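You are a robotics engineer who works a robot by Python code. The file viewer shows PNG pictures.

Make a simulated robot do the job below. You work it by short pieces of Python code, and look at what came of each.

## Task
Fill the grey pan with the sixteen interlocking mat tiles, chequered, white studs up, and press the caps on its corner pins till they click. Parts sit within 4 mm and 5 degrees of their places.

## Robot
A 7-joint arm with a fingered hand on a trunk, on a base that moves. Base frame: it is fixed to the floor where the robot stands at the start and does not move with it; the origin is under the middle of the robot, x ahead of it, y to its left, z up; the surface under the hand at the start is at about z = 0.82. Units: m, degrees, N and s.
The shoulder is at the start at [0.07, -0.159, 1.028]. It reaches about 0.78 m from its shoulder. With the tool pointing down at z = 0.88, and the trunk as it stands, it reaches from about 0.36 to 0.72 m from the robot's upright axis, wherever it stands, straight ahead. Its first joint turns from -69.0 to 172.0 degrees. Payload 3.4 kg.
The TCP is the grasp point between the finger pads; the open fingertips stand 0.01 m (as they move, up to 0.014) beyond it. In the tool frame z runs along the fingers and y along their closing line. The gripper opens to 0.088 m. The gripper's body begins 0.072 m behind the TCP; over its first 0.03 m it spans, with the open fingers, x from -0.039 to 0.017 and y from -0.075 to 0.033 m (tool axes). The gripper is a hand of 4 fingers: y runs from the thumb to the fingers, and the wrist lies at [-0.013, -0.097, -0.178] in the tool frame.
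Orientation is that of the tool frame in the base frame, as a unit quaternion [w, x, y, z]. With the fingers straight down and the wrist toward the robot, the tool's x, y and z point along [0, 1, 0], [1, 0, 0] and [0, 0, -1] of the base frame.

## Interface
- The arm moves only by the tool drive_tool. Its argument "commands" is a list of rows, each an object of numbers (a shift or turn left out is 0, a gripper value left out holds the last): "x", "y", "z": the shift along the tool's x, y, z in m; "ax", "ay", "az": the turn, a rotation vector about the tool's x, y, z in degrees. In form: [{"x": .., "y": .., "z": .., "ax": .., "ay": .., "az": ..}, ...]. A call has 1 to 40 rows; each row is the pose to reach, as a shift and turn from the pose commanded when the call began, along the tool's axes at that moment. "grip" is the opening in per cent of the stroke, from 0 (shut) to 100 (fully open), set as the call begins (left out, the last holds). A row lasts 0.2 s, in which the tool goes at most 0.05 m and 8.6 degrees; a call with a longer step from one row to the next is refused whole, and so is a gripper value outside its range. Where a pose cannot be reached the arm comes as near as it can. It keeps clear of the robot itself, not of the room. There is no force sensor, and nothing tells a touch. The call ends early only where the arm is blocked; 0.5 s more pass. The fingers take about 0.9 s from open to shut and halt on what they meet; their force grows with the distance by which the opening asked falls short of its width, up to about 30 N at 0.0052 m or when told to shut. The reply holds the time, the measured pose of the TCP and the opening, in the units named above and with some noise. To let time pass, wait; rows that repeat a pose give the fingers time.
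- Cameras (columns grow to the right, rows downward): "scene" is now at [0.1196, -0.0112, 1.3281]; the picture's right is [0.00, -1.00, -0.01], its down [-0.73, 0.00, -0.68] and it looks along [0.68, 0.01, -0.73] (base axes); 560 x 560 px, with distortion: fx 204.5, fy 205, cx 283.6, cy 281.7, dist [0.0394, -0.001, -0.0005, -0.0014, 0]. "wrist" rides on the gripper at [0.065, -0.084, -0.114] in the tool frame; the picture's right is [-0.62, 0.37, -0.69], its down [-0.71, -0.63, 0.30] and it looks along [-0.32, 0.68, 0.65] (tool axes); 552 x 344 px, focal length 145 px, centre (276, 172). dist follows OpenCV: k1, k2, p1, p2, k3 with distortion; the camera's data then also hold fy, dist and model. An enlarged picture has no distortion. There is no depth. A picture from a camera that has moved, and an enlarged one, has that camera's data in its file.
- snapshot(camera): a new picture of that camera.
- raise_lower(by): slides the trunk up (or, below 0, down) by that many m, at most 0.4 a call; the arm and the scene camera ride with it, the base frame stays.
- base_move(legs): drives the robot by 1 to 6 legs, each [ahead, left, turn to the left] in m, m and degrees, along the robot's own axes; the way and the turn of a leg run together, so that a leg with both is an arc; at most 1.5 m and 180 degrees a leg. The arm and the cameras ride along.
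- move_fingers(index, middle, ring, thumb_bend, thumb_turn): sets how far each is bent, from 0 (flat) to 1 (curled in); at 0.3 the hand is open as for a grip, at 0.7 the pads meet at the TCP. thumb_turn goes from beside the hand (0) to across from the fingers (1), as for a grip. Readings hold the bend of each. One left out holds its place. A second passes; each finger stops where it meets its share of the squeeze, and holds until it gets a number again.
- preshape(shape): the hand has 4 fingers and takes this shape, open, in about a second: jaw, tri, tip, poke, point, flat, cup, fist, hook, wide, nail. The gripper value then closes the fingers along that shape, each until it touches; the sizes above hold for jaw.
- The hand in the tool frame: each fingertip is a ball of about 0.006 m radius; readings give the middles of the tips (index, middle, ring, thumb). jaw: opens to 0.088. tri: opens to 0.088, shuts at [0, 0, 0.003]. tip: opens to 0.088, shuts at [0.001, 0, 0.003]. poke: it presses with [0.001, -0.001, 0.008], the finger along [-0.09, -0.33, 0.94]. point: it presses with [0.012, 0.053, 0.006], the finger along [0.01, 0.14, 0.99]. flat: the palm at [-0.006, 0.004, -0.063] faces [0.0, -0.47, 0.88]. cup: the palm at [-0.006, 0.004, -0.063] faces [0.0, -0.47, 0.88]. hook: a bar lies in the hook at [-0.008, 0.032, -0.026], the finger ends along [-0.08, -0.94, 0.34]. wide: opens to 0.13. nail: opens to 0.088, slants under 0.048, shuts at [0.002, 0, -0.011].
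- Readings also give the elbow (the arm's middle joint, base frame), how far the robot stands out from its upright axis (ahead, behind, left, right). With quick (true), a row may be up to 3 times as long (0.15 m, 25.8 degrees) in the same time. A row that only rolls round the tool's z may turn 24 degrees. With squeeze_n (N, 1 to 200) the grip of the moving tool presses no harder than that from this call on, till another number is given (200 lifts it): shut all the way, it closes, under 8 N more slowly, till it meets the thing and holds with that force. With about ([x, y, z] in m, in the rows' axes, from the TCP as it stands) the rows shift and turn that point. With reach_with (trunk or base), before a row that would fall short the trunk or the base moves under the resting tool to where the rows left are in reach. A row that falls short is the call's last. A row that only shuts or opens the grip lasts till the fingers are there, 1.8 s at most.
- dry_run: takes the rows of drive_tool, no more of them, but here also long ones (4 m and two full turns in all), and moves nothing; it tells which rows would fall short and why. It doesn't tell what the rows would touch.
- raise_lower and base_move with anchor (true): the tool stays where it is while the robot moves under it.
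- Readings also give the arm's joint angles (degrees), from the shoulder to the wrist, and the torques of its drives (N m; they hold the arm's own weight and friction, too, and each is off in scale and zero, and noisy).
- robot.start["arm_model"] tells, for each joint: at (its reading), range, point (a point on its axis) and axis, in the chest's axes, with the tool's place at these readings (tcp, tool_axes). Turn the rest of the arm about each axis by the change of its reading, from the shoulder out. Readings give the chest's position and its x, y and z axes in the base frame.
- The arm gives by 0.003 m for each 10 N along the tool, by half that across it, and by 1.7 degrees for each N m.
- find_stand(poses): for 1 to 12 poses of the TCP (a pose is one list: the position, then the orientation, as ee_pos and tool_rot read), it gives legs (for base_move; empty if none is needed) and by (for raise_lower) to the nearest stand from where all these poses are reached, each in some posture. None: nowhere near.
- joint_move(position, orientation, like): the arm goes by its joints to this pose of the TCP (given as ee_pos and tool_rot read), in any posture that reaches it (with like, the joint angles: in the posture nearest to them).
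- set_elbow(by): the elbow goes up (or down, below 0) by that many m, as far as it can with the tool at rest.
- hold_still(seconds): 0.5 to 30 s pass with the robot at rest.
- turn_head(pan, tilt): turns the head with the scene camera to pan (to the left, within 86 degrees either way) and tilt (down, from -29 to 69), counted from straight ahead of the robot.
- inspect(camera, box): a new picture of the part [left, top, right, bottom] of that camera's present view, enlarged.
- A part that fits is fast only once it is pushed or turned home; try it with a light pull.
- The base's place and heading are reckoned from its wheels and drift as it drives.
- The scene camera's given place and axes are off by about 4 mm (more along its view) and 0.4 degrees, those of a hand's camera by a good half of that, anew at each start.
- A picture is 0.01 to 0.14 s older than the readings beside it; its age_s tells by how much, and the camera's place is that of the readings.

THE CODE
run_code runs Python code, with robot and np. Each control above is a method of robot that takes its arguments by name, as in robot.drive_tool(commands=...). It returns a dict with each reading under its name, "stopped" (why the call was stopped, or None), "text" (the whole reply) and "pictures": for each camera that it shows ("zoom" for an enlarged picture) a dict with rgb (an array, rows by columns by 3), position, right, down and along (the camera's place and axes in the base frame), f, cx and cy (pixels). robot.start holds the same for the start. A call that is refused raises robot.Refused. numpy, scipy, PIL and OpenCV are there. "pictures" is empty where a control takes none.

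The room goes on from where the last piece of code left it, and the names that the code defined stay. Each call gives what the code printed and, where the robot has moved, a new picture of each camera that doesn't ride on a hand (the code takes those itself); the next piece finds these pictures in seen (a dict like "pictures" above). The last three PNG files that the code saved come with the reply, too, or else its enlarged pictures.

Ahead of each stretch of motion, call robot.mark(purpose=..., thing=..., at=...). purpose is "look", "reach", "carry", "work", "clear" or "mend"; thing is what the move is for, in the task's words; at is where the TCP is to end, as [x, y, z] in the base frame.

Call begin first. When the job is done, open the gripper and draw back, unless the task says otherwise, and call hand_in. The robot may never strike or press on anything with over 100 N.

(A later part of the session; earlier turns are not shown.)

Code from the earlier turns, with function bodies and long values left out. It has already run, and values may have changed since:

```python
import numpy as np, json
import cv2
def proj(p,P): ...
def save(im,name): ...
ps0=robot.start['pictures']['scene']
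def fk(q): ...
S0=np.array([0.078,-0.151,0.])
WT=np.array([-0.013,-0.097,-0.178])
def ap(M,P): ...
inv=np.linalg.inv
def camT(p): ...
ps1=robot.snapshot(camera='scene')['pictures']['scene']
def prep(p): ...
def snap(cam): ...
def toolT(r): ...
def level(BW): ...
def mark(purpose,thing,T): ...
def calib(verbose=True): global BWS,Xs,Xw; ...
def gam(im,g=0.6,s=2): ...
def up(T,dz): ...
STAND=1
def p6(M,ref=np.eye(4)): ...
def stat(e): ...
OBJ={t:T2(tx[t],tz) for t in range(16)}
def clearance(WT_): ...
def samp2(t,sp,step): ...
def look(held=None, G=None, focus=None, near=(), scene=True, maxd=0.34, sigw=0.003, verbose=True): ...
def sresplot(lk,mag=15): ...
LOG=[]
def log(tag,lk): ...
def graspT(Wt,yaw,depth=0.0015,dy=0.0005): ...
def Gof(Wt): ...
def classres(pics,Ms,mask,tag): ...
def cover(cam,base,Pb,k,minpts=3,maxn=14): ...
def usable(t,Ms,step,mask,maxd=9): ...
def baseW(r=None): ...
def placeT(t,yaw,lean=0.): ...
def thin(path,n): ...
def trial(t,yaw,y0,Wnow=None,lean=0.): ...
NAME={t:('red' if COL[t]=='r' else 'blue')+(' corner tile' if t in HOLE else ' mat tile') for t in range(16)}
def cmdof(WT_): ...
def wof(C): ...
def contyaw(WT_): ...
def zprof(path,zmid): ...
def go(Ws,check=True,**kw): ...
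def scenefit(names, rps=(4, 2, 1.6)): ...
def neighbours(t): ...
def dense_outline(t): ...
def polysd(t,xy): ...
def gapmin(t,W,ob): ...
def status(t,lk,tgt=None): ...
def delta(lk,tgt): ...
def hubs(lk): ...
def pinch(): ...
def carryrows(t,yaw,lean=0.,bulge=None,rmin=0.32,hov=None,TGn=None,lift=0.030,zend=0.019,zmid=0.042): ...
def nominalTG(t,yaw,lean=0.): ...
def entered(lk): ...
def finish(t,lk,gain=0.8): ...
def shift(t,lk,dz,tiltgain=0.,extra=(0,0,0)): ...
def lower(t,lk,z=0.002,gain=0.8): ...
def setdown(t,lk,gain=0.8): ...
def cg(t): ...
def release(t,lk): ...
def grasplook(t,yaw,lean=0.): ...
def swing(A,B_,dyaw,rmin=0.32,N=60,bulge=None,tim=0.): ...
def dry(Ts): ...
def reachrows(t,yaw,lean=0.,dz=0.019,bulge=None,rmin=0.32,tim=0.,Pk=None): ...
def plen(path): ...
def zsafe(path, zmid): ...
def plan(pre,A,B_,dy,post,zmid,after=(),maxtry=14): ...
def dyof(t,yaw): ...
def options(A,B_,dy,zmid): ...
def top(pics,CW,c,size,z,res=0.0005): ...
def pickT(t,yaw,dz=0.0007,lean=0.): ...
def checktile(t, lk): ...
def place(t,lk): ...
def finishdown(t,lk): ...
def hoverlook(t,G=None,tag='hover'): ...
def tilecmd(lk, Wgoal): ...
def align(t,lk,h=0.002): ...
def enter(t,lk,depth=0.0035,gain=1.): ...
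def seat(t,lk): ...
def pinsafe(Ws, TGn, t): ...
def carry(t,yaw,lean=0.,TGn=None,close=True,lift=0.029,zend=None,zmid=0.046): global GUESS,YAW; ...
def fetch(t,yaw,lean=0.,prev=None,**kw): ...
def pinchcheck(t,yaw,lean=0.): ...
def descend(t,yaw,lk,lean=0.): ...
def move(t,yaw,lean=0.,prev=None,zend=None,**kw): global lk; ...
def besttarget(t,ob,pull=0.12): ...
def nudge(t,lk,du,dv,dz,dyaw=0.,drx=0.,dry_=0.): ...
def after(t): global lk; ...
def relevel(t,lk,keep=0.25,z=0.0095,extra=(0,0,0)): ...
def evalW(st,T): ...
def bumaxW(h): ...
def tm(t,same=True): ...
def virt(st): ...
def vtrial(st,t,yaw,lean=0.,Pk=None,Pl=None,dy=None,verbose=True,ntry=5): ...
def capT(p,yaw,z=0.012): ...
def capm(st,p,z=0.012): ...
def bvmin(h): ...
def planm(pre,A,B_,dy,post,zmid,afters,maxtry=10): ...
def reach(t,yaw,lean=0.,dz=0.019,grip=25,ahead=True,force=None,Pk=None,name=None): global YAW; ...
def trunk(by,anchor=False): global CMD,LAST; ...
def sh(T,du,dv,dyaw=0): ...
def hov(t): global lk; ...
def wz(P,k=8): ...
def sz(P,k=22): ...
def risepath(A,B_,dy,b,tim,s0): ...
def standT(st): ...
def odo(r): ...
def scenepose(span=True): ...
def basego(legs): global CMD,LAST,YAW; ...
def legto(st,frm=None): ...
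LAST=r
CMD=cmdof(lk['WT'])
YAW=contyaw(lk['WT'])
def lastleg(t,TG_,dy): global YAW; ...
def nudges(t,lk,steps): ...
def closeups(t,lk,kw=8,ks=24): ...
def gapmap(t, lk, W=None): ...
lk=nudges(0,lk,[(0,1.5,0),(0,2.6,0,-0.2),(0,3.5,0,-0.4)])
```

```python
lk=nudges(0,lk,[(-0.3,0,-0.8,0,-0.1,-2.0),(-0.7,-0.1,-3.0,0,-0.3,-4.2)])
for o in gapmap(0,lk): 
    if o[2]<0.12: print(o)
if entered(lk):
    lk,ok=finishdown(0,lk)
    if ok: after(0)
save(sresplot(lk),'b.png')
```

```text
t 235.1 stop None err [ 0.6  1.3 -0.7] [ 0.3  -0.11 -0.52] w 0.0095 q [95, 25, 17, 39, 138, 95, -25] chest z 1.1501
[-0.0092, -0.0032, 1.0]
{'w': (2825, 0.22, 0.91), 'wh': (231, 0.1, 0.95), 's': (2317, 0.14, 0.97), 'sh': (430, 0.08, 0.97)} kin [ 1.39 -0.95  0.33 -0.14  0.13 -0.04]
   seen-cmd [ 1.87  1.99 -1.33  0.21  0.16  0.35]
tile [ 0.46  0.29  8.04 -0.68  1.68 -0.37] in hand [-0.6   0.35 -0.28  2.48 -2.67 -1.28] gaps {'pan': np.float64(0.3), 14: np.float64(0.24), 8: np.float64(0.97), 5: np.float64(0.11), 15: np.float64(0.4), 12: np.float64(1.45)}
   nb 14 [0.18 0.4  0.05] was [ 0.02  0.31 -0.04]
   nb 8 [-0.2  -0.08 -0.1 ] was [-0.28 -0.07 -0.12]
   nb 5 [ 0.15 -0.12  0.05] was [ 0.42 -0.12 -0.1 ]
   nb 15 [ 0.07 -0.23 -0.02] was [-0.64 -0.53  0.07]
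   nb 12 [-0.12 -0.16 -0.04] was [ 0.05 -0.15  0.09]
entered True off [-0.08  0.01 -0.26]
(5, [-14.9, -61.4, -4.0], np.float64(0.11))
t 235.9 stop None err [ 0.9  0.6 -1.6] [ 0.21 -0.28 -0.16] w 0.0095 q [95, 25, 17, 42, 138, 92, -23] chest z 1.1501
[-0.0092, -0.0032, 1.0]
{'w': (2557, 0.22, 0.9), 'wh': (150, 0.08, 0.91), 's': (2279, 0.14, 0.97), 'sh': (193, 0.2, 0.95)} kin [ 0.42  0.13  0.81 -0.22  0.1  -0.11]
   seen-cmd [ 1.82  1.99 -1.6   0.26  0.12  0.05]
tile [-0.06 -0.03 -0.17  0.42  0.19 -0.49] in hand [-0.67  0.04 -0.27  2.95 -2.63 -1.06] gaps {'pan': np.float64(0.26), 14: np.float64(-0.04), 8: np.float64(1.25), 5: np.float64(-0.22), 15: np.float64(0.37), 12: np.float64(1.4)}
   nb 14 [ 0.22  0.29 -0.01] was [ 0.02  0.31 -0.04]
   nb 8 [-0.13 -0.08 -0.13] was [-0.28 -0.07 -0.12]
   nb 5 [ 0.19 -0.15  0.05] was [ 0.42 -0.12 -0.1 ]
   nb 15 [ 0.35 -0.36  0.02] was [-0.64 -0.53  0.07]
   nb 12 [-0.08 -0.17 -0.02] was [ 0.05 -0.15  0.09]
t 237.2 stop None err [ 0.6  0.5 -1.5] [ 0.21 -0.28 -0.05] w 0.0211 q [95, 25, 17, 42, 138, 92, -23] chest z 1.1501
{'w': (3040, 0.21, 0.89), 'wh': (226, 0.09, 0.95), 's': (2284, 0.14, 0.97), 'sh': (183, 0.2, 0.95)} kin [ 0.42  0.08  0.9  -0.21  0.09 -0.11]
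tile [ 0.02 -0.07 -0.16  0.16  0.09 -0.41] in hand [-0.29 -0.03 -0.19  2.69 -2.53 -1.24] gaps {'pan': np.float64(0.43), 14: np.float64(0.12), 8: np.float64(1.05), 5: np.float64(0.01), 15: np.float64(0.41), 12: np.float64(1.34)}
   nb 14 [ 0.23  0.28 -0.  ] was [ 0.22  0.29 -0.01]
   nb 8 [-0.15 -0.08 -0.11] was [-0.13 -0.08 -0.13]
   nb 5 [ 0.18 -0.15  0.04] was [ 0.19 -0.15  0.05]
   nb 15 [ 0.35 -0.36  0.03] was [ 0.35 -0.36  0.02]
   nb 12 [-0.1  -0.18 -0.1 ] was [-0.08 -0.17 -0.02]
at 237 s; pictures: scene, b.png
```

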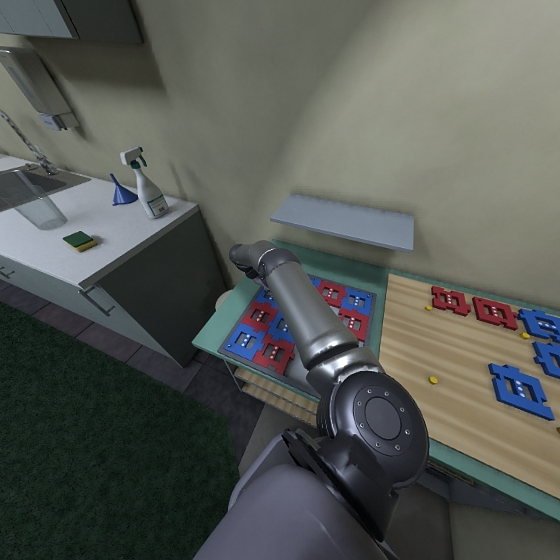

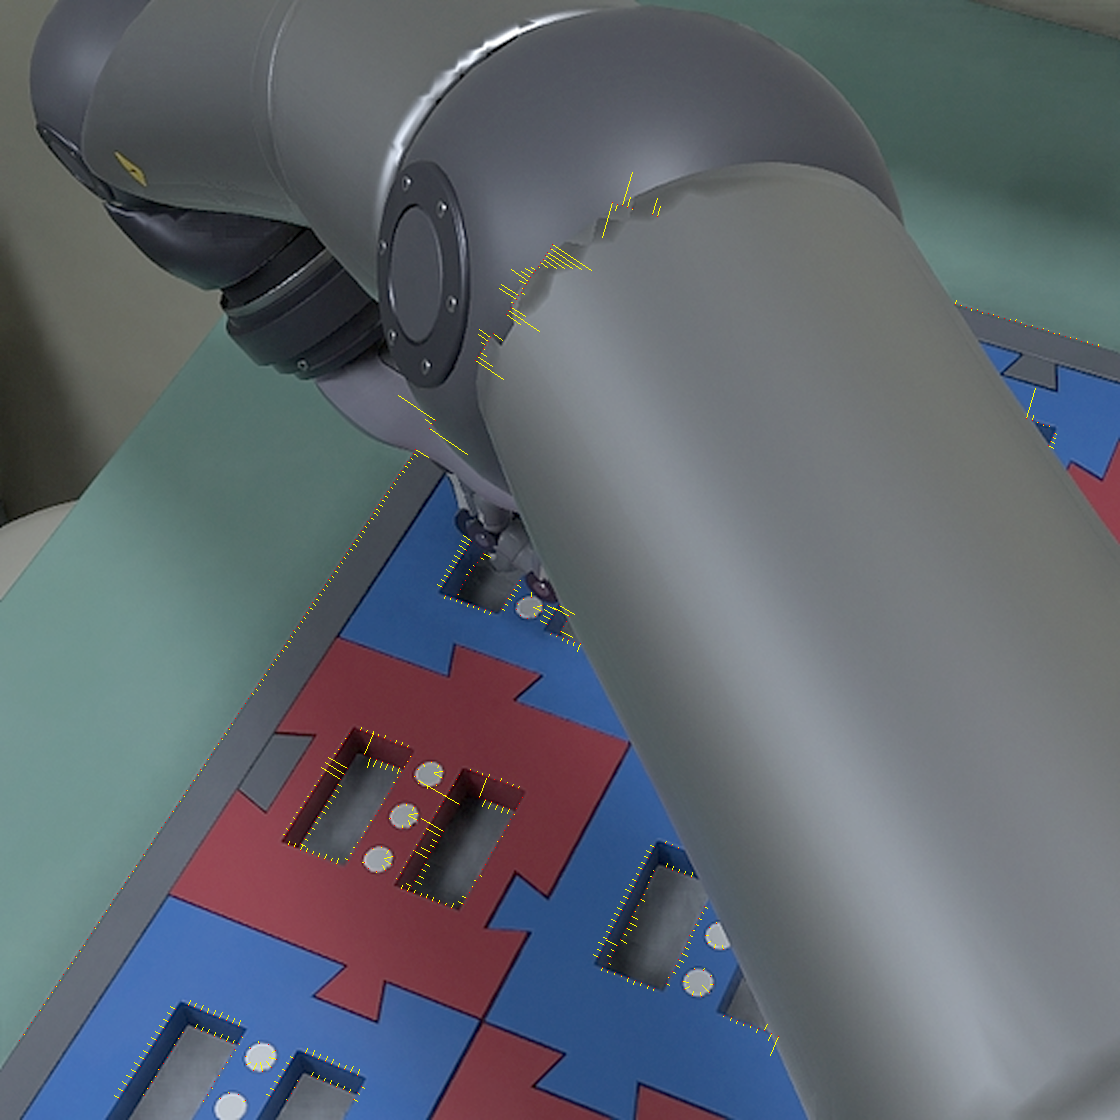

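```python
bW=prep(snap('wrist')); bS=snap('scene')
save(gam(bW['rgb'],0.6,2),'a.png')
def floorview(p,CW,size=2.4,c=(-0.7,-0.5),res=0.003):
    n=int(size/res); uu,vv=np.meshgrid(c[0]+size/2-np.arange(n)*res,c[1]+size/2-np.arange(n)*res,indexing='ij')
    Pb=ap(camT(p)@CW,np.stack([uu,vv,np.full_like(uu,-0.838)],-1).reshape(-1,3)); uv,z=proj(p,Pb); uv[z<=0.01]=-10
    im=cv2.remap(p['rgb'],uv[:,0].reshape(n,n).astype(np.float32),uv[:,1].reshape(n,n).astype(np.float32),cv2.INTER_LINEAR)
    im=gam(im,0.6,1); px=lambda u,v:(int((c[1]+size/2-v)/res),int((c[0]+size/2-u)/res))
    cv2.line(im,px(0.4,-0.825),px(-1.8,-0.825),(255,0,0),1); cv2.line(im,px(-0.147,0.3),px(-0.147,-0.825),(255,0,0),1)
    for st,col in ((baseW(),(0,255,0)),((-0.435,-0.495,70),(255,255,0))):
        q=ap(standT(st),np.array([[a*0.215,b*0.195,0] for a,b in((1,1),(1,-1),(-1,-1),(-1,1))])); cv2.polylines(im,[np.array([px(*x[:2]) for x in q])],True,col,1)
    return im
save(np.hstack([floorview(bW,lk['CW']),floorview(bS,lk['cw']['s'])]),'b.png')
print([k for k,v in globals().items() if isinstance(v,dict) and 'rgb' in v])
```

```text
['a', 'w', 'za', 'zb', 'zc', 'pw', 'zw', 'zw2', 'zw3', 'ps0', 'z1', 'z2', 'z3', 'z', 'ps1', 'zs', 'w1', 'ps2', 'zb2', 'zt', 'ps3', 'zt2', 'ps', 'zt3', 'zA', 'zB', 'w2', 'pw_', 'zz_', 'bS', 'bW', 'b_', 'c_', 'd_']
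at 237 s; pictures: a.png, b.png
```

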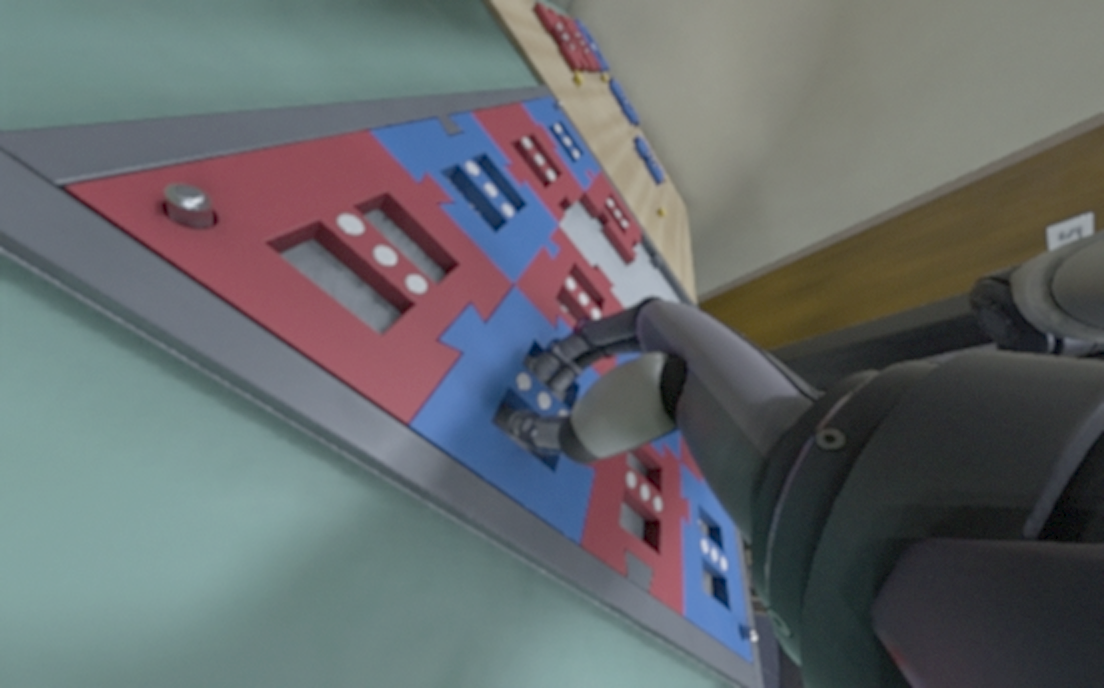

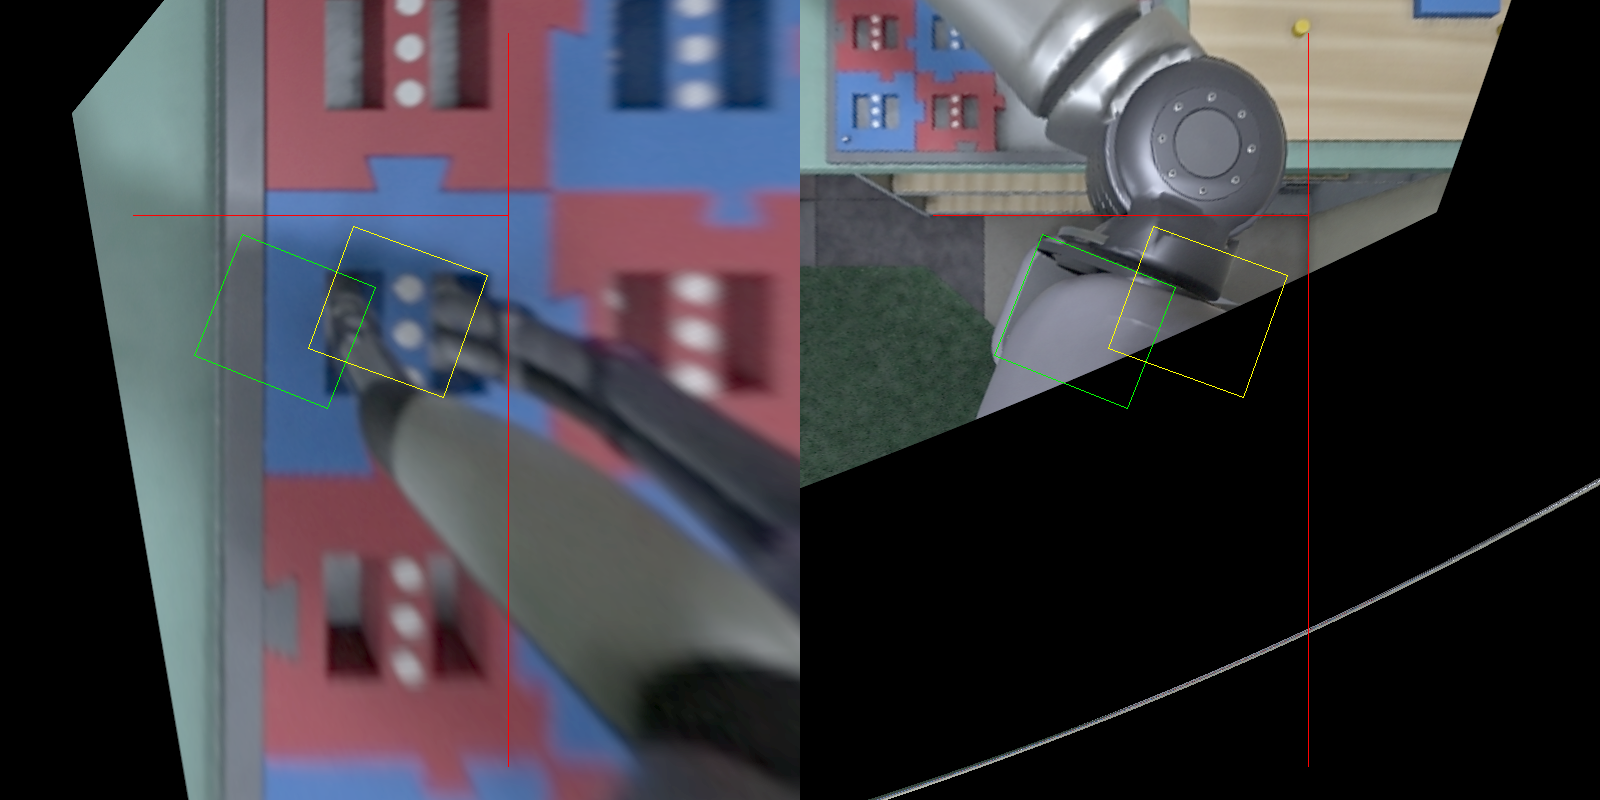

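```python
L=[(k,globals()[k]) for k in ('ps0','ps1','ps2','ps3','ps')]
for k,p in L: print(k,np.round(p['position'],2),np.round(p['along'],2),p['rgb'].shape)
ims=[gam(p['rgb'],0.7,1) for k,p in L]; ims.append(ims[0]*0)
save(np.vstack([np.hstack(ims[:3]),np.hstack(ims[3:])]),'a.png')
```

```text
ps0 [ 0.12 -0.01  1.33] [ 0.68  0.01 -0.73] (560, 560, 3)
ps1 [ 0.12 -0.01  1.42] [ 0.68  0.01 -0.73] (560, 560, 3)
ps2 [0.4  0.06 1.42] [ 0.61  0.29 -0.74] (560, 560, 3)
ps3 [0.4  0.06 1.42] [ 0.61  0.29 -0.74] (560, 560, 3)
ps [0.4  0.06 1.42] [ 0.61  0.29 -0.74] (560, 560, 3)
at 237 s; pictures: a.png
```

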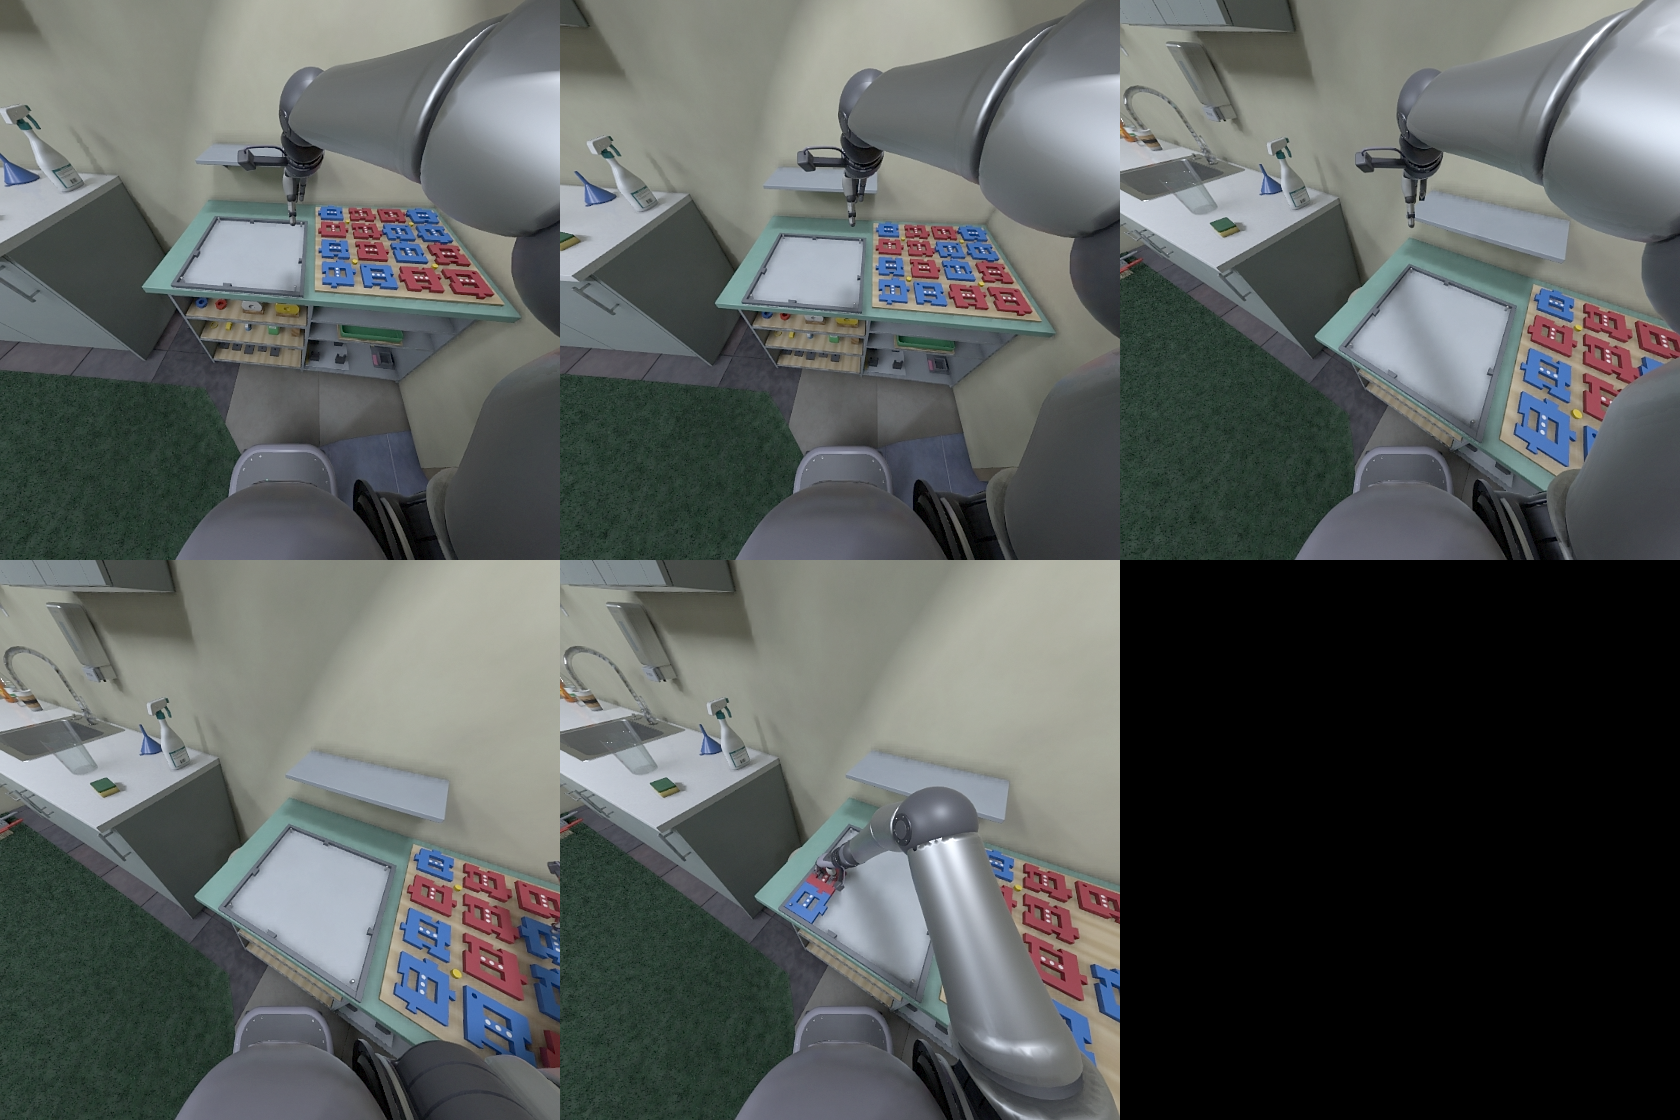

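```python
im=floorview(ps0,inv(camT(ps0))@BWS[STAND],size=1.4,c=(-0.5,-0.45),res=0.0016); im2=floorview(ps1,inv(camT(ps1))@BWS[STAND],size=1.4,c=(-0.5,-0.45),res=0.0016)
save(np.hstack([im,im2]),'a.png')
```

```text
at 237 s; pictures: a.png
```

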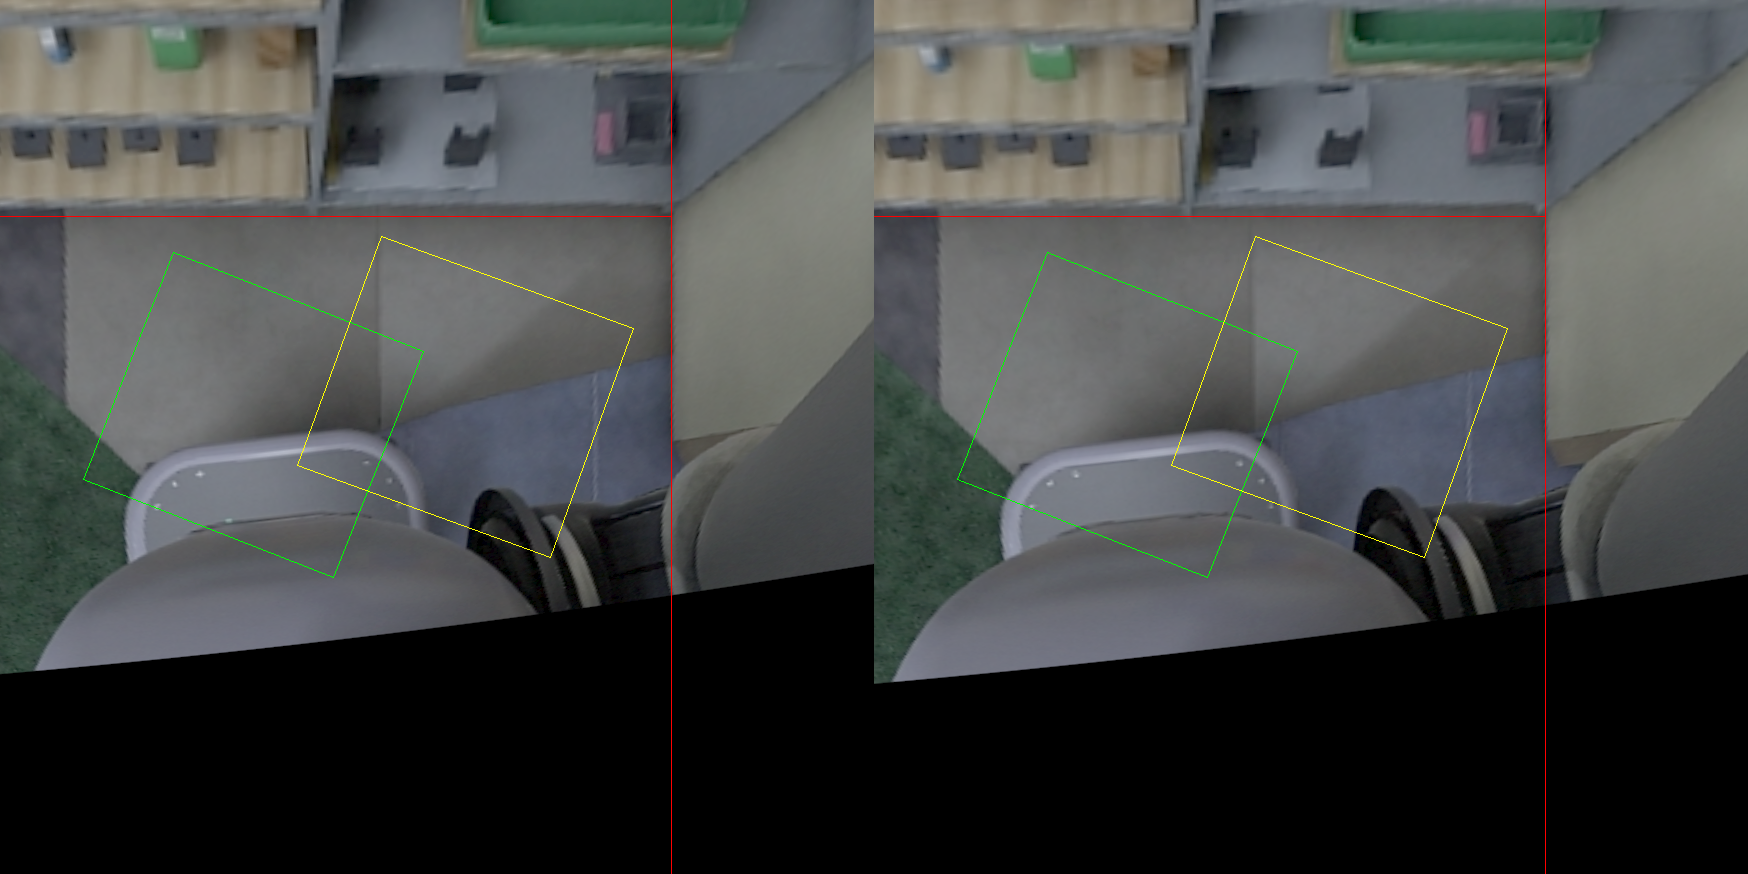

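```python
print(robot.start['stands out'],LAST['stands out'])
def sup(h): a=np.radians(h); return 0.16*abs(np.cos(a))+0.165*abs(np.sin(a))+0.1
res=[]
for h in (65,70,75,80,85,90):
    bu=-0.147-0.008-sup(h); a=np.radians(h); bv0=-0.825+0.012+0.16*np.sin(a)+0.165*np.cos(a)+0.1
    for bv in np.arange(bv0,-0.42,0.02):
        for dz in (0.09,0.12,0.15):
            st=(bu,bv,h,dz); ms=[]
            for k,leans in (((7,-90),(0,)),((1,-90),(0,7)),((3,0),(0,)),((10,90),(0,5)),((2,-90),(0,7))):
                ms.append(max((min(evalW(st,pickT(k[0],k[1],lean=l))[0],evalW(st,placeT(k[0],k[1],l))[0]),l) for l in leans))
            res.append((min(ms)[0],np.round(st,3).tolist(),[(int(a),b) for a,b in ms]))
res.sort(key=lambda r:-r[0])
for r_ in res[:12]: print(r_)
```

```text
[0.609, 0.227, 0.221, 0.225] [0.622, 0.25, 0.264, 0.411]
(np.float64(17.778473705788883), [-0.433, -0.539, 85.0, 0.15], [(31, 0), (18, 7), (31, 0), (17, 5), (18, 7)])
(np.float64(17.051601120229122), [-0.445, -0.527, 80.0, 0.12], [(28, 0), (18, 7), (19, 0), (17, 5), (18, 7)])
(np.float64(16.57000498795247), [-0.456, -0.516, 75.0, 0.09], [(23, 0), (16, 7), (26, 0), (17, 5), (17, 7)])
(np.float64(16.1103553703293), [-0.445, -0.527, 80.0, 0.09], [(23, 0), (24, 7), (24, 0), (16, 5), (16, 7)])
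(np.float64(15.934020052714487), [-0.433, -0.519, 85.0, 0.15], [(32, 0), (22, 7), (24, 0), (16, 5), (15, 7)])
(np.float64(15.342885019903207), [-0.445, -0.507, 80.0, 0.12], [(29, 0), (22, 7), (23, 0), (16, 5), (15, 7)])
(np.float64(15.317885683130417), [-0.445, -0.507, 80.0, 0.15], [(33, 0), (15, 7), (19, 0), (20, 5), (18, 7)])
(np.float64(15.006596176874165), [-0.456, -0.496, 75.0, 0.12], [(29, 0), (15, 7), (22, 0), (19, 5), (16, 7)])
(np.float64(14.507570990045878), [-0.433, -0.539, 85.0, 0.09], [(22, 0), (32, 7), (25, 0), (14, 5), (14, 7)])
(np.float64(14.175449901826084), [-0.456, -0.496, 75.0, 0.09], [(24, 0), (21, 7), (23, 0), (18, 5), (14, 7)])
(np.float64(13.794797080421489), [-0.433, -0.539, 85.0, 0.12], [(27, 0), (26, 7), (28, 0), (13, 5), (17, 7)])
(np.float64(13.611506520097635), [-0.433, -0.519, 85.0, 0.12], [(27, 0), (30, 7), (25, 0), (14, 5), (13, 7)])
at 237 s; pictures: none, as the robot has not moved
```

```python
SB=(-0.456,-0.496,75,0.12)
for t,y,l in ((7,-90,0),(1,-90,7),(3,0,0),(10,90,5),(10,-90,0),(10,-90,5),(2,-90,7)):
    print(t,y,l,evalW(SB,pickT(t,y,lean=l)),evalW(SB,placeT(t,y,l)),np.round(clearance(pickT(t,y,lean=l)),3)); vtrial(SB,t,y,l)
def swivel(q):
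    P,R,pts,axs=fk(q); W=P+R@WT-S0; E=pts[3]-S0; a=W/np.linalg.norm(W); u_=np.array([0,0,1.])-a*a[2]; u_/=np.linalg.norm(u_); rt=np.cross(a,u_); e=E-a*(E@a)
    return np.degrees(np.arctan2(e@rt,e@u_)),np.degrees(np.arctan2(W[1],W[0])),np.linalg.norm(W),np.linalg.norm(e)
last=None
for l in LOG:
    s=swivel(l[4])
    if last is None or abs(s[1]-last)>8: print(l[0],np.round(s,2),np.round(l[4]).astype(int))
    last=s[1]
```

```text
7 -90 0 (np.float64(29.684116265327816), (np.float64(-10.0), array([ -6., 117.,  86.,  84., -53., -33., 120.]))) (np.float64(69.77931501728303), (np.float64(70.0), array([ 89.,  67.,  66.,  74., -70., -29., -19.]))) [0.345 0.156 0.06 ]
7 -90 ok -0.06 0
1 -90 7 (np.float64(14.753897938614923), (np.float64(-10.0), array([104.,  59., -21.,  40., -32., -64., 122.]))) (np.float64(52.18953395278271), (np.float64(50.0), array([116.,  57.,  26.,  92., -59., -12.,  -5.]))) [0.081 0.04  0.322]
1 -90 ok -0.06 0
3 0 0 (np.float64(22.31873460113554), (np.float64(-10.0), array([ 44., 104.,  35.,  46.,  55., -30., -67.]))) (np.float64(22.934287033929024), (np.float64(50.0), array([ 147.,   67.,   -6.,  115., -131.,  -12.,   55.]))) [0.393 0.065 0.058]
3 0 PICK would fall short: row 7, 8, 9, 15, 16 (row 7: the arm is stretched; short by 0.019 m and 2.0 degrees; another posture of the arm reaches the last pose
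10 90 5 (np.float64(19.848337620481686), (np.float64(0.0), array([  24.,  127.,   61.,   99.,   35.,  -56., -149.]))) (np.float64(36.2818595660614), (np.float64(60.0), array([ 110.,   57.,   39.,  108., -127.,  -23.,   63.]))) [0.362 0.309 0.106]
10 90 ok 0.06 0
10 -90 0 (np.float64(11.356178296333468), (np.float64(60.0), array([  69.,  134.,   71.,  125., -113.,  -89.,  161.]))) (np.float64(6.596462795383616), (np.float64(-10.0), array([100.,  -6.,  -9.,  48.,   1., -89., 165.]))) [0.268 0.284 0.191]
10 -90 ok 0.03 0
10 -90 5 (np.float64(8.325263237072676), (np.float64(70.0), array([  81.,  139.,   66.,  128., -123.,  -95.,  161.]))) (np.float64(6.110992702552977), (np.float64(70.0), array([  85.,   21.,   68.,   50.,  -74., -107., -166.]))) [0.27  0.295 0.191]
10 -90 ok 0.03 0
2 -90 7 (np.float64(24.23892309725051), (np.float64(-10.0), array([121.,  70., -40.,  47., -36., -53., 115.]))) (np.float64(17.014669001516282), (np.float64(60.0), array([ 134.,   71.,   11.,  127., -145.,  -23.,   73.]))) [0.21  0.038 0.191]
2 -90 ok -0.03 0
hover2 [46.99 28.6   0.37  0.22] [ 115   13   46  110 -118  -16   58]
hover [-65.53 -75.95   0.44   0.19] [ 103   33  -73   92 -141   70  -74]
hover [ 2.54 17.93  0.43  0.19] [ 127  -12   13   94 -101   21   64]
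hover [-23.49 -44.59   0.26   0.26] [139   8 -42 138 -30  38  29]
hover [-10.2   -5.61   0.52   0.12] [ 111    0  -10   61 -118   45   75]
pick [-34.34 -25.93   0.47   0.16] [113   2 -37  80  -6 -48 102]
hover [-33.19 -91.96   0.24   0.26] [ 144   32  -81  142  115  -63 -158]
hover [ 0.44 -5.78  0.51  0.13] [116   6  -2  67 142  71 -46]
hover [ -0.4  -70.81   0.33   0.24] [165  38 -65 122 -62  26  25]
hover [-11.26 -28.24   0.39   0.21] [ 132   13  -25  106 -109   50   35]
hover [-2.510e+01 -6.106e+01  5.700e-01  5.000e-02] [ 102   54  -34   31 -126   93   48]
hover [-10.8   -0.72   0.44   0.18] [ 125   -7   -7   90 -102   40   58]
hover [ -45.08 -106.72    0.47    0.17] [ 148   65 -104   82  -83   70   50]
hover [-30.88   3.67   0.57   0.04] [  95  -11  -28   29 -111   54   97]
hover [-20.7  -65.59   0.28   0.25] [ 145   23  -59  133 -117   57   -2]
hover [25.99 27.89  0.49  0.15] [114  -9  32  75 -43 -85 172]
hover [-1.854e+01 -9.306e+01  5.400e-01  9.000e-02] [ 152   80  -79   49 -109   50   76]
hover [41.05 38.7   0.47  0.16] [ 99 -12  40  81 126  78  12]
hover [-16.63 -38.32   0.54   0.1 ] [ 98  31 -19  52  61 -14 -53]
mid [ 24.11 -11.59   0.41   0.2 ] [129  28   8 100 127  72  -8]
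at 237 s; pictures: scene
```

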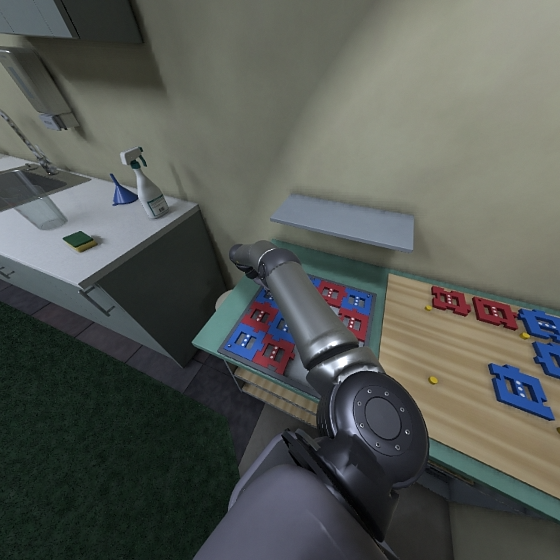

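```python
keep=BWS[STAND]; BWS[STAND]=virt(SB)
try:
    A=up(inv(BWS[STAND])@CMD,0.05); y0=YAW+7
    P7=pickT(7,-90); L7=placeT(7,-90)
    for lean in (0,4,-4):
      Pk=pickT(3,0,lean=lean)
      for b in (-0.06,0,0.05):
        p1=thin(swing(A,up(Pk,0.03),0-y0,bulge=b,N=40),14)+[Pk]; a=dry([BWS[STAND]@T for T in [A]+p1])
        p0=thin(swing(A,up(L7,0.03),90-y0,bulge=0,N=40),12)+thin(swing(up(L7,0.03),up(Pk,0.03),-90,bulge=b,N=40),14)+[Pk]; a2=dry([BWS[STAND]@T for T in [A]+p0])
        print(lean,b,a[:130],'|',a2[:130])
finally: BWS[STAND]=keep
```

```text
0 -0.06 every row is in reach | would fall short: row 13, 14, 26, 27, 28 (row 13: joint 7 at its end (1 is at the shoulder); short by 0.022 m and 14.0 degrees; an
0 0 would fall short: row 15, 16 (row 15: joint 7 at its end (1 is at the shoulder); short by 0.02 m and 3.0 degrees; another posture  | would fall short: row 13, 14, 15, 18, 19, 20 (row 13: joint 7 at its end (1 is at the shoulder); short by 0.022 m and 14.0 degrees
0 0.05 would fall short: row 12, 13, 14, 15, 16 (row 12: joint 1 at its end (1 is at the shoulder); short by 0.007 m and 1.0 degrees; ano | would fall short: row 13, 14, 15, 16, 17, 18, 19, 20, 21, 22, 23, 24, 25 (row 13: joint 7 at its end (1 is at the shoulder); short
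4 -0.06 every row is in reach | would fall short: row 13, 14, 25, 26, 27, 28 (row 13: joint 7 at its end (1 is at the shoulder); short by 0.022 m and 14.0 degrees
4 0 would fall short: row 12 (row 12: joint 1 at its end (1 is at the shoulder); short by 0.029 m and 4.0 degrees; another posture of  | would fall short: row 13, 14, 15, 17, 18, 19, 20, 21 (row 13: joint 7 at its end (1 is at the shoulder); short by 0.022 m and 14.0
4 0.05 would fall short: row 12, 13, 14, 15, 16 (row 12: joint 1 at its end (1 is at the shoulder); short by 0.02 m and 3.0 degrees; anot | would fall short: row 13, 14, 15, 16, 17, 18, 19, 20, 21, 22, 23, 24, 25 (row 13: joint 7 at its end (1 is at the shoulder); short
-4 -0.06 every row is in reach | would fall short: row 13, 14, 27, 28 (row 13: joint 7 at its end (1 is at the shoulder); short by 0.022 m and 14.0 degrees; anothe
-4 0 every row is in reach | would fall short: row 13, 14, 15, 18, 19, 20 (row 13: joint 7 at its end (1 is at the shoulder); short by 0.022 m and 14.0 degrees
-4 0.05 would fall short: row 15, 16 (row 15: joint 7 at its end (1 is at the shoulder); short by 0.015 m and 2.0 degrees; another posture | would fall short: row 13, 14, 15, 16, 17, 18, 19, 20, 21, 22, 23, 24, 25, 26, 27, 28 (row 13: joint 7 at its end (1 is at the shou
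at 237 s; pictures: scene
```

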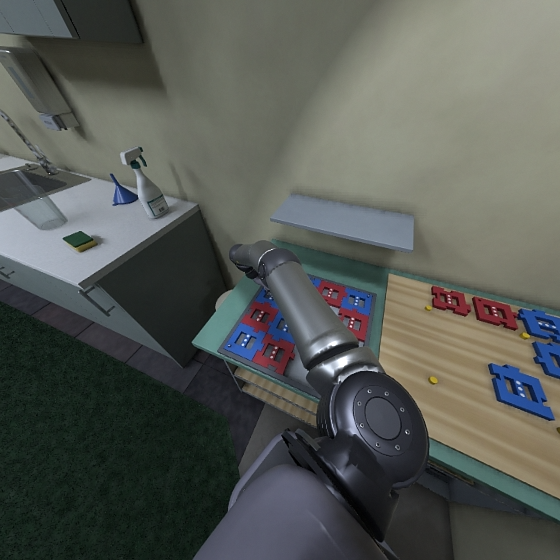

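```python
W0_=wof(CMD); mark('clear',NAME[0],up(CMD,0.05)); r=go([up(W0_,0.012),up(W0_,0.035),up(W0_,0.055)])
o,_,_=scenefit([0]); OBJ.update(o)
mark('reach',NAME[7],cmdof(pickT(7,-90))); print(legto(SB)); r=basego([legto(SB)])
def rereg(held=None,G=None):
    global CMD,YAW,lk
    BWn,q=scenepose(); print('stand moved by',p6(inv(BWS[STAND])@BWn),q); BWS[STAND]=level(BWn); BWS[STAND][2,3]=0.83795
    lk=look(held,G,maxd=0.45,sigw=0.004); log('stand',lk); print('read-cmd',p6(toolT(LAST),CMD),'base',np.round(baseW(),3))
    CMD=cmdof(lk['WT']); YAW=contyaw(lk['WT']); return lk
lk=rereg()
```

```text
t 238.4 stop None err [-0.5  1.7 -1.9] [ 0.21 -0.28 -0.05] w 0.0212 q [106, 26, 13, 50, 139, 95, -22] chest z 1.1478
0 (1, 0) [-0.11 -0.02 -0.27] (177, 0.19, 0.99)
[-0.32100886364336234, -0.11449562829495175, 6.536510474204206]
t 241.2 None [0.2432, -0.3195, 68.5] [-0.461 -0.496 74.863] err [ 3.   4.4 -2.2] [0.625, 0.245, 0.261, 0.41]
stand moved by [ 0.55 -1.51 -0.74 -0.07  0.06  0.11] ((1134, 0.21, 0.85), (3754, 0.22, 0.86))
{'w': (1396, 0.24, 0.91), 's': (2096, 0.15, 0.98)} kin [ 1.61 -0.33  1.23 -0.04  0.01  0.01]
   seen-cmd [ 3.88  4.97 -2.52 -0.03 -0.02  0.25]
read-cmd [ 3.05  4.36 -2.21 -0.08  0.04  0.42] base [-0.462 -0.493 74.757]
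at 241 s; pictures: scene, 3278_zoom.png, 3279_zoom.png, 3280_zoom.png
```

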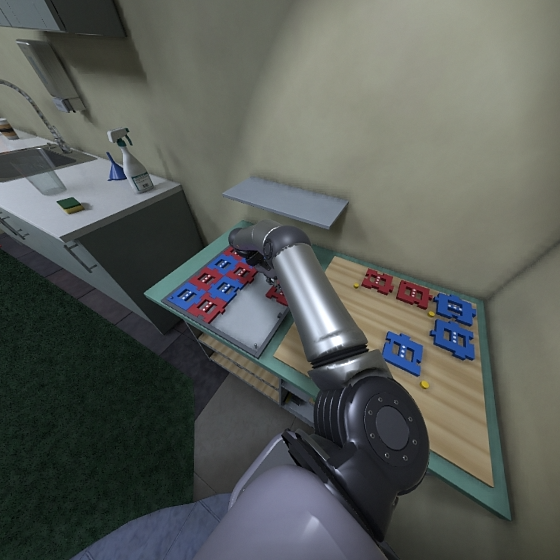

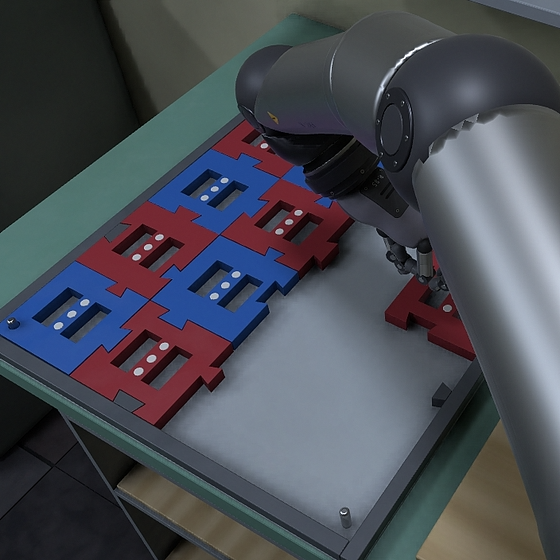

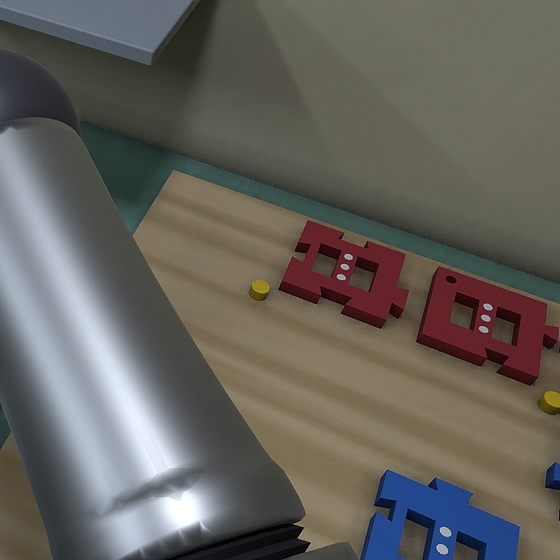

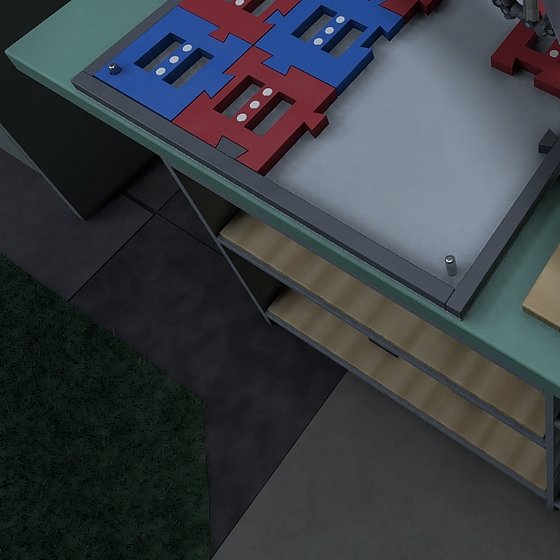

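```python
o,_,_=scenefit([7,1,3,10,2]); print({t:p6(o[t],OBJ[t])[[0,1,5]] for t in o})
lk=move(7,-90,0)
```

```text
7 (1, 2) [ 101.55 -664.17 -179.96] (519, 0.13, 1.0)
1 (2, 2) [ 332.63 -402.31 -179.97] (419, 0.1, 0.99)
3 (2, 3) [ 332.37 -564.04  -89.96] (469, 0.14, 1.0)
10 (3, 2) [ 1.7081e+02 -5.3351e+02  4.0000e-02] (421, 0.1, 0.99)
2 (3, 3) [ 432.36 -433.11 -179.97] (351, 0.06, 1.0)
{7: array([-0.02,  0.8 ,  0.04]), 1: array([0.  , 0.57, 0.03]), 3: array([-0.25,  0.94,  0.04]), 10: array([0.29, 0.41, 0.04]), 2: array([-0.27,  0.82,  0.03])}
path bulge 0 timing 0 rows 16 clear [0.063 0.156 0.06 ]
t 245.7 stop None err [-0.5 -1.3  0.8] [-0.11  0.01 -0.18] w 0.0212 q [164, 64, -90, 78, 143, 34, -74] chest z 1.1467
{'w': (1113, 0.19, 0.96)} kin [-0.35 -0.19  0.65 -0.07  0.14  0.03]
   seen-cmd [ 0.26 -1.07  0.69 -0.14  0.05  0.08]
hover error [-0.24 -3.27  0.99 -0.14  0.05  0.08]
tile 7 [-0.05  0.01  0.02] (565, 0.18, 0.99) 320
t 247.1 stop None err [ 0.6 -0.6  1.1] [-0.48 -0.03 -0.26] w 0.0213 q [162, 67, -88, 77, 141, 34, -71] chest z 1.1468
[-0.0134, 0.0048, 0.9999]
t 248.2 stop None err [-0.2 -1.6  0.1] [-0.37 -0.03 -0.26] w 0.0113 q [162, 67, -88, 77, 141, 34, -71] chest z 1.1467
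[[0.0078, 0.0106, 0.0036], [-0.0078, 0.0121, 0.0024], [-0.0212, -0.0058, -0.0495], [0.0009, -0.0114, 0.0015]] [-0.0133, 0.0046, 0.9999]
{'w': (758, 0.18, 0.94), 'wh': (381, 0.14, 0.95)} kin [ 0.22 -0.65  0.59 -0.12  0.09 -0.03]
in hand after pinch [-0.18  0.72  0.31  0.15  0.05  0.01]
path bulge -0.06 timing 0 rows 28 clear [0.096 0.156 0.064]
over pins 0.0132
t 254.9 stop None err [ 0.1 -1.   0.5] [0.03 0.05 0.18] w 0.0086 q [103, 8, -47, 72, 104, -57, -106] chest z 1.1457
[[0.0069, 0.0107, 0.0043], [-0.0069, 0.0115, 0.003], [-0.0216, -0.0037, -0.0547], [0.0009, -0.0114, 0.0015]] [-0.0132, 0.0064, 0.9999]
{'w': (2400, 0.17, 0.89), 'wh': (486, 0.26, 0.96), 's': (2619, 0.1, 0.98)} kin [ 0.42 -0.96 -0.79  0.12 -0.1   0.01]
   seen-cmd [ 0.95 -0.29  0.68  0.11  0.09 -0.27]
tile [ 0.48 -1.37 18.64 -0.82 -1.29  0.91] in hand [-0.02 -0.29  0.04  0.93 -1.38 -1.19] gaps {8: np.float64(1.57), 4: np.float64(-1.4), 13: np.float64(0.39), 9: np.float64(-1.36), 5: np.float64(-0.08), 12: np.float64(3.03)}
   nb 8 [-0.13 -0.08 -0.13] was [-0.13 -0.08 -0.13]
   nb 4 [-0.76  0.38  0.19] was [-0.71  0.22  0.12]
   nb 13 [-0.54  0.2   0.77] was [-0.39 -0.07  0.64]
   nb 9 [-0.4  -0.36  0.16] was [-0.25 -0.63  0.22]
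   nb 5 [ 0.37 -0.16 -0.08] was [ 0.19 -0.15  0.05]
   nb 12 [-0.09 -0.2   0.1 ] was [-0.08 -0.17 -0.02]
target [-0.38  0.29 -0.  ] off [ 1.15 -1.85  0.91] {8: np.float64(0.94), 4: np.float64(0.16), 13: np.float64(1.47), 9: np.float64(0.34), 5: np.float64(0.16), 12: np.float64(0.44)}
at 255 s; pictures: scene, a.png
```

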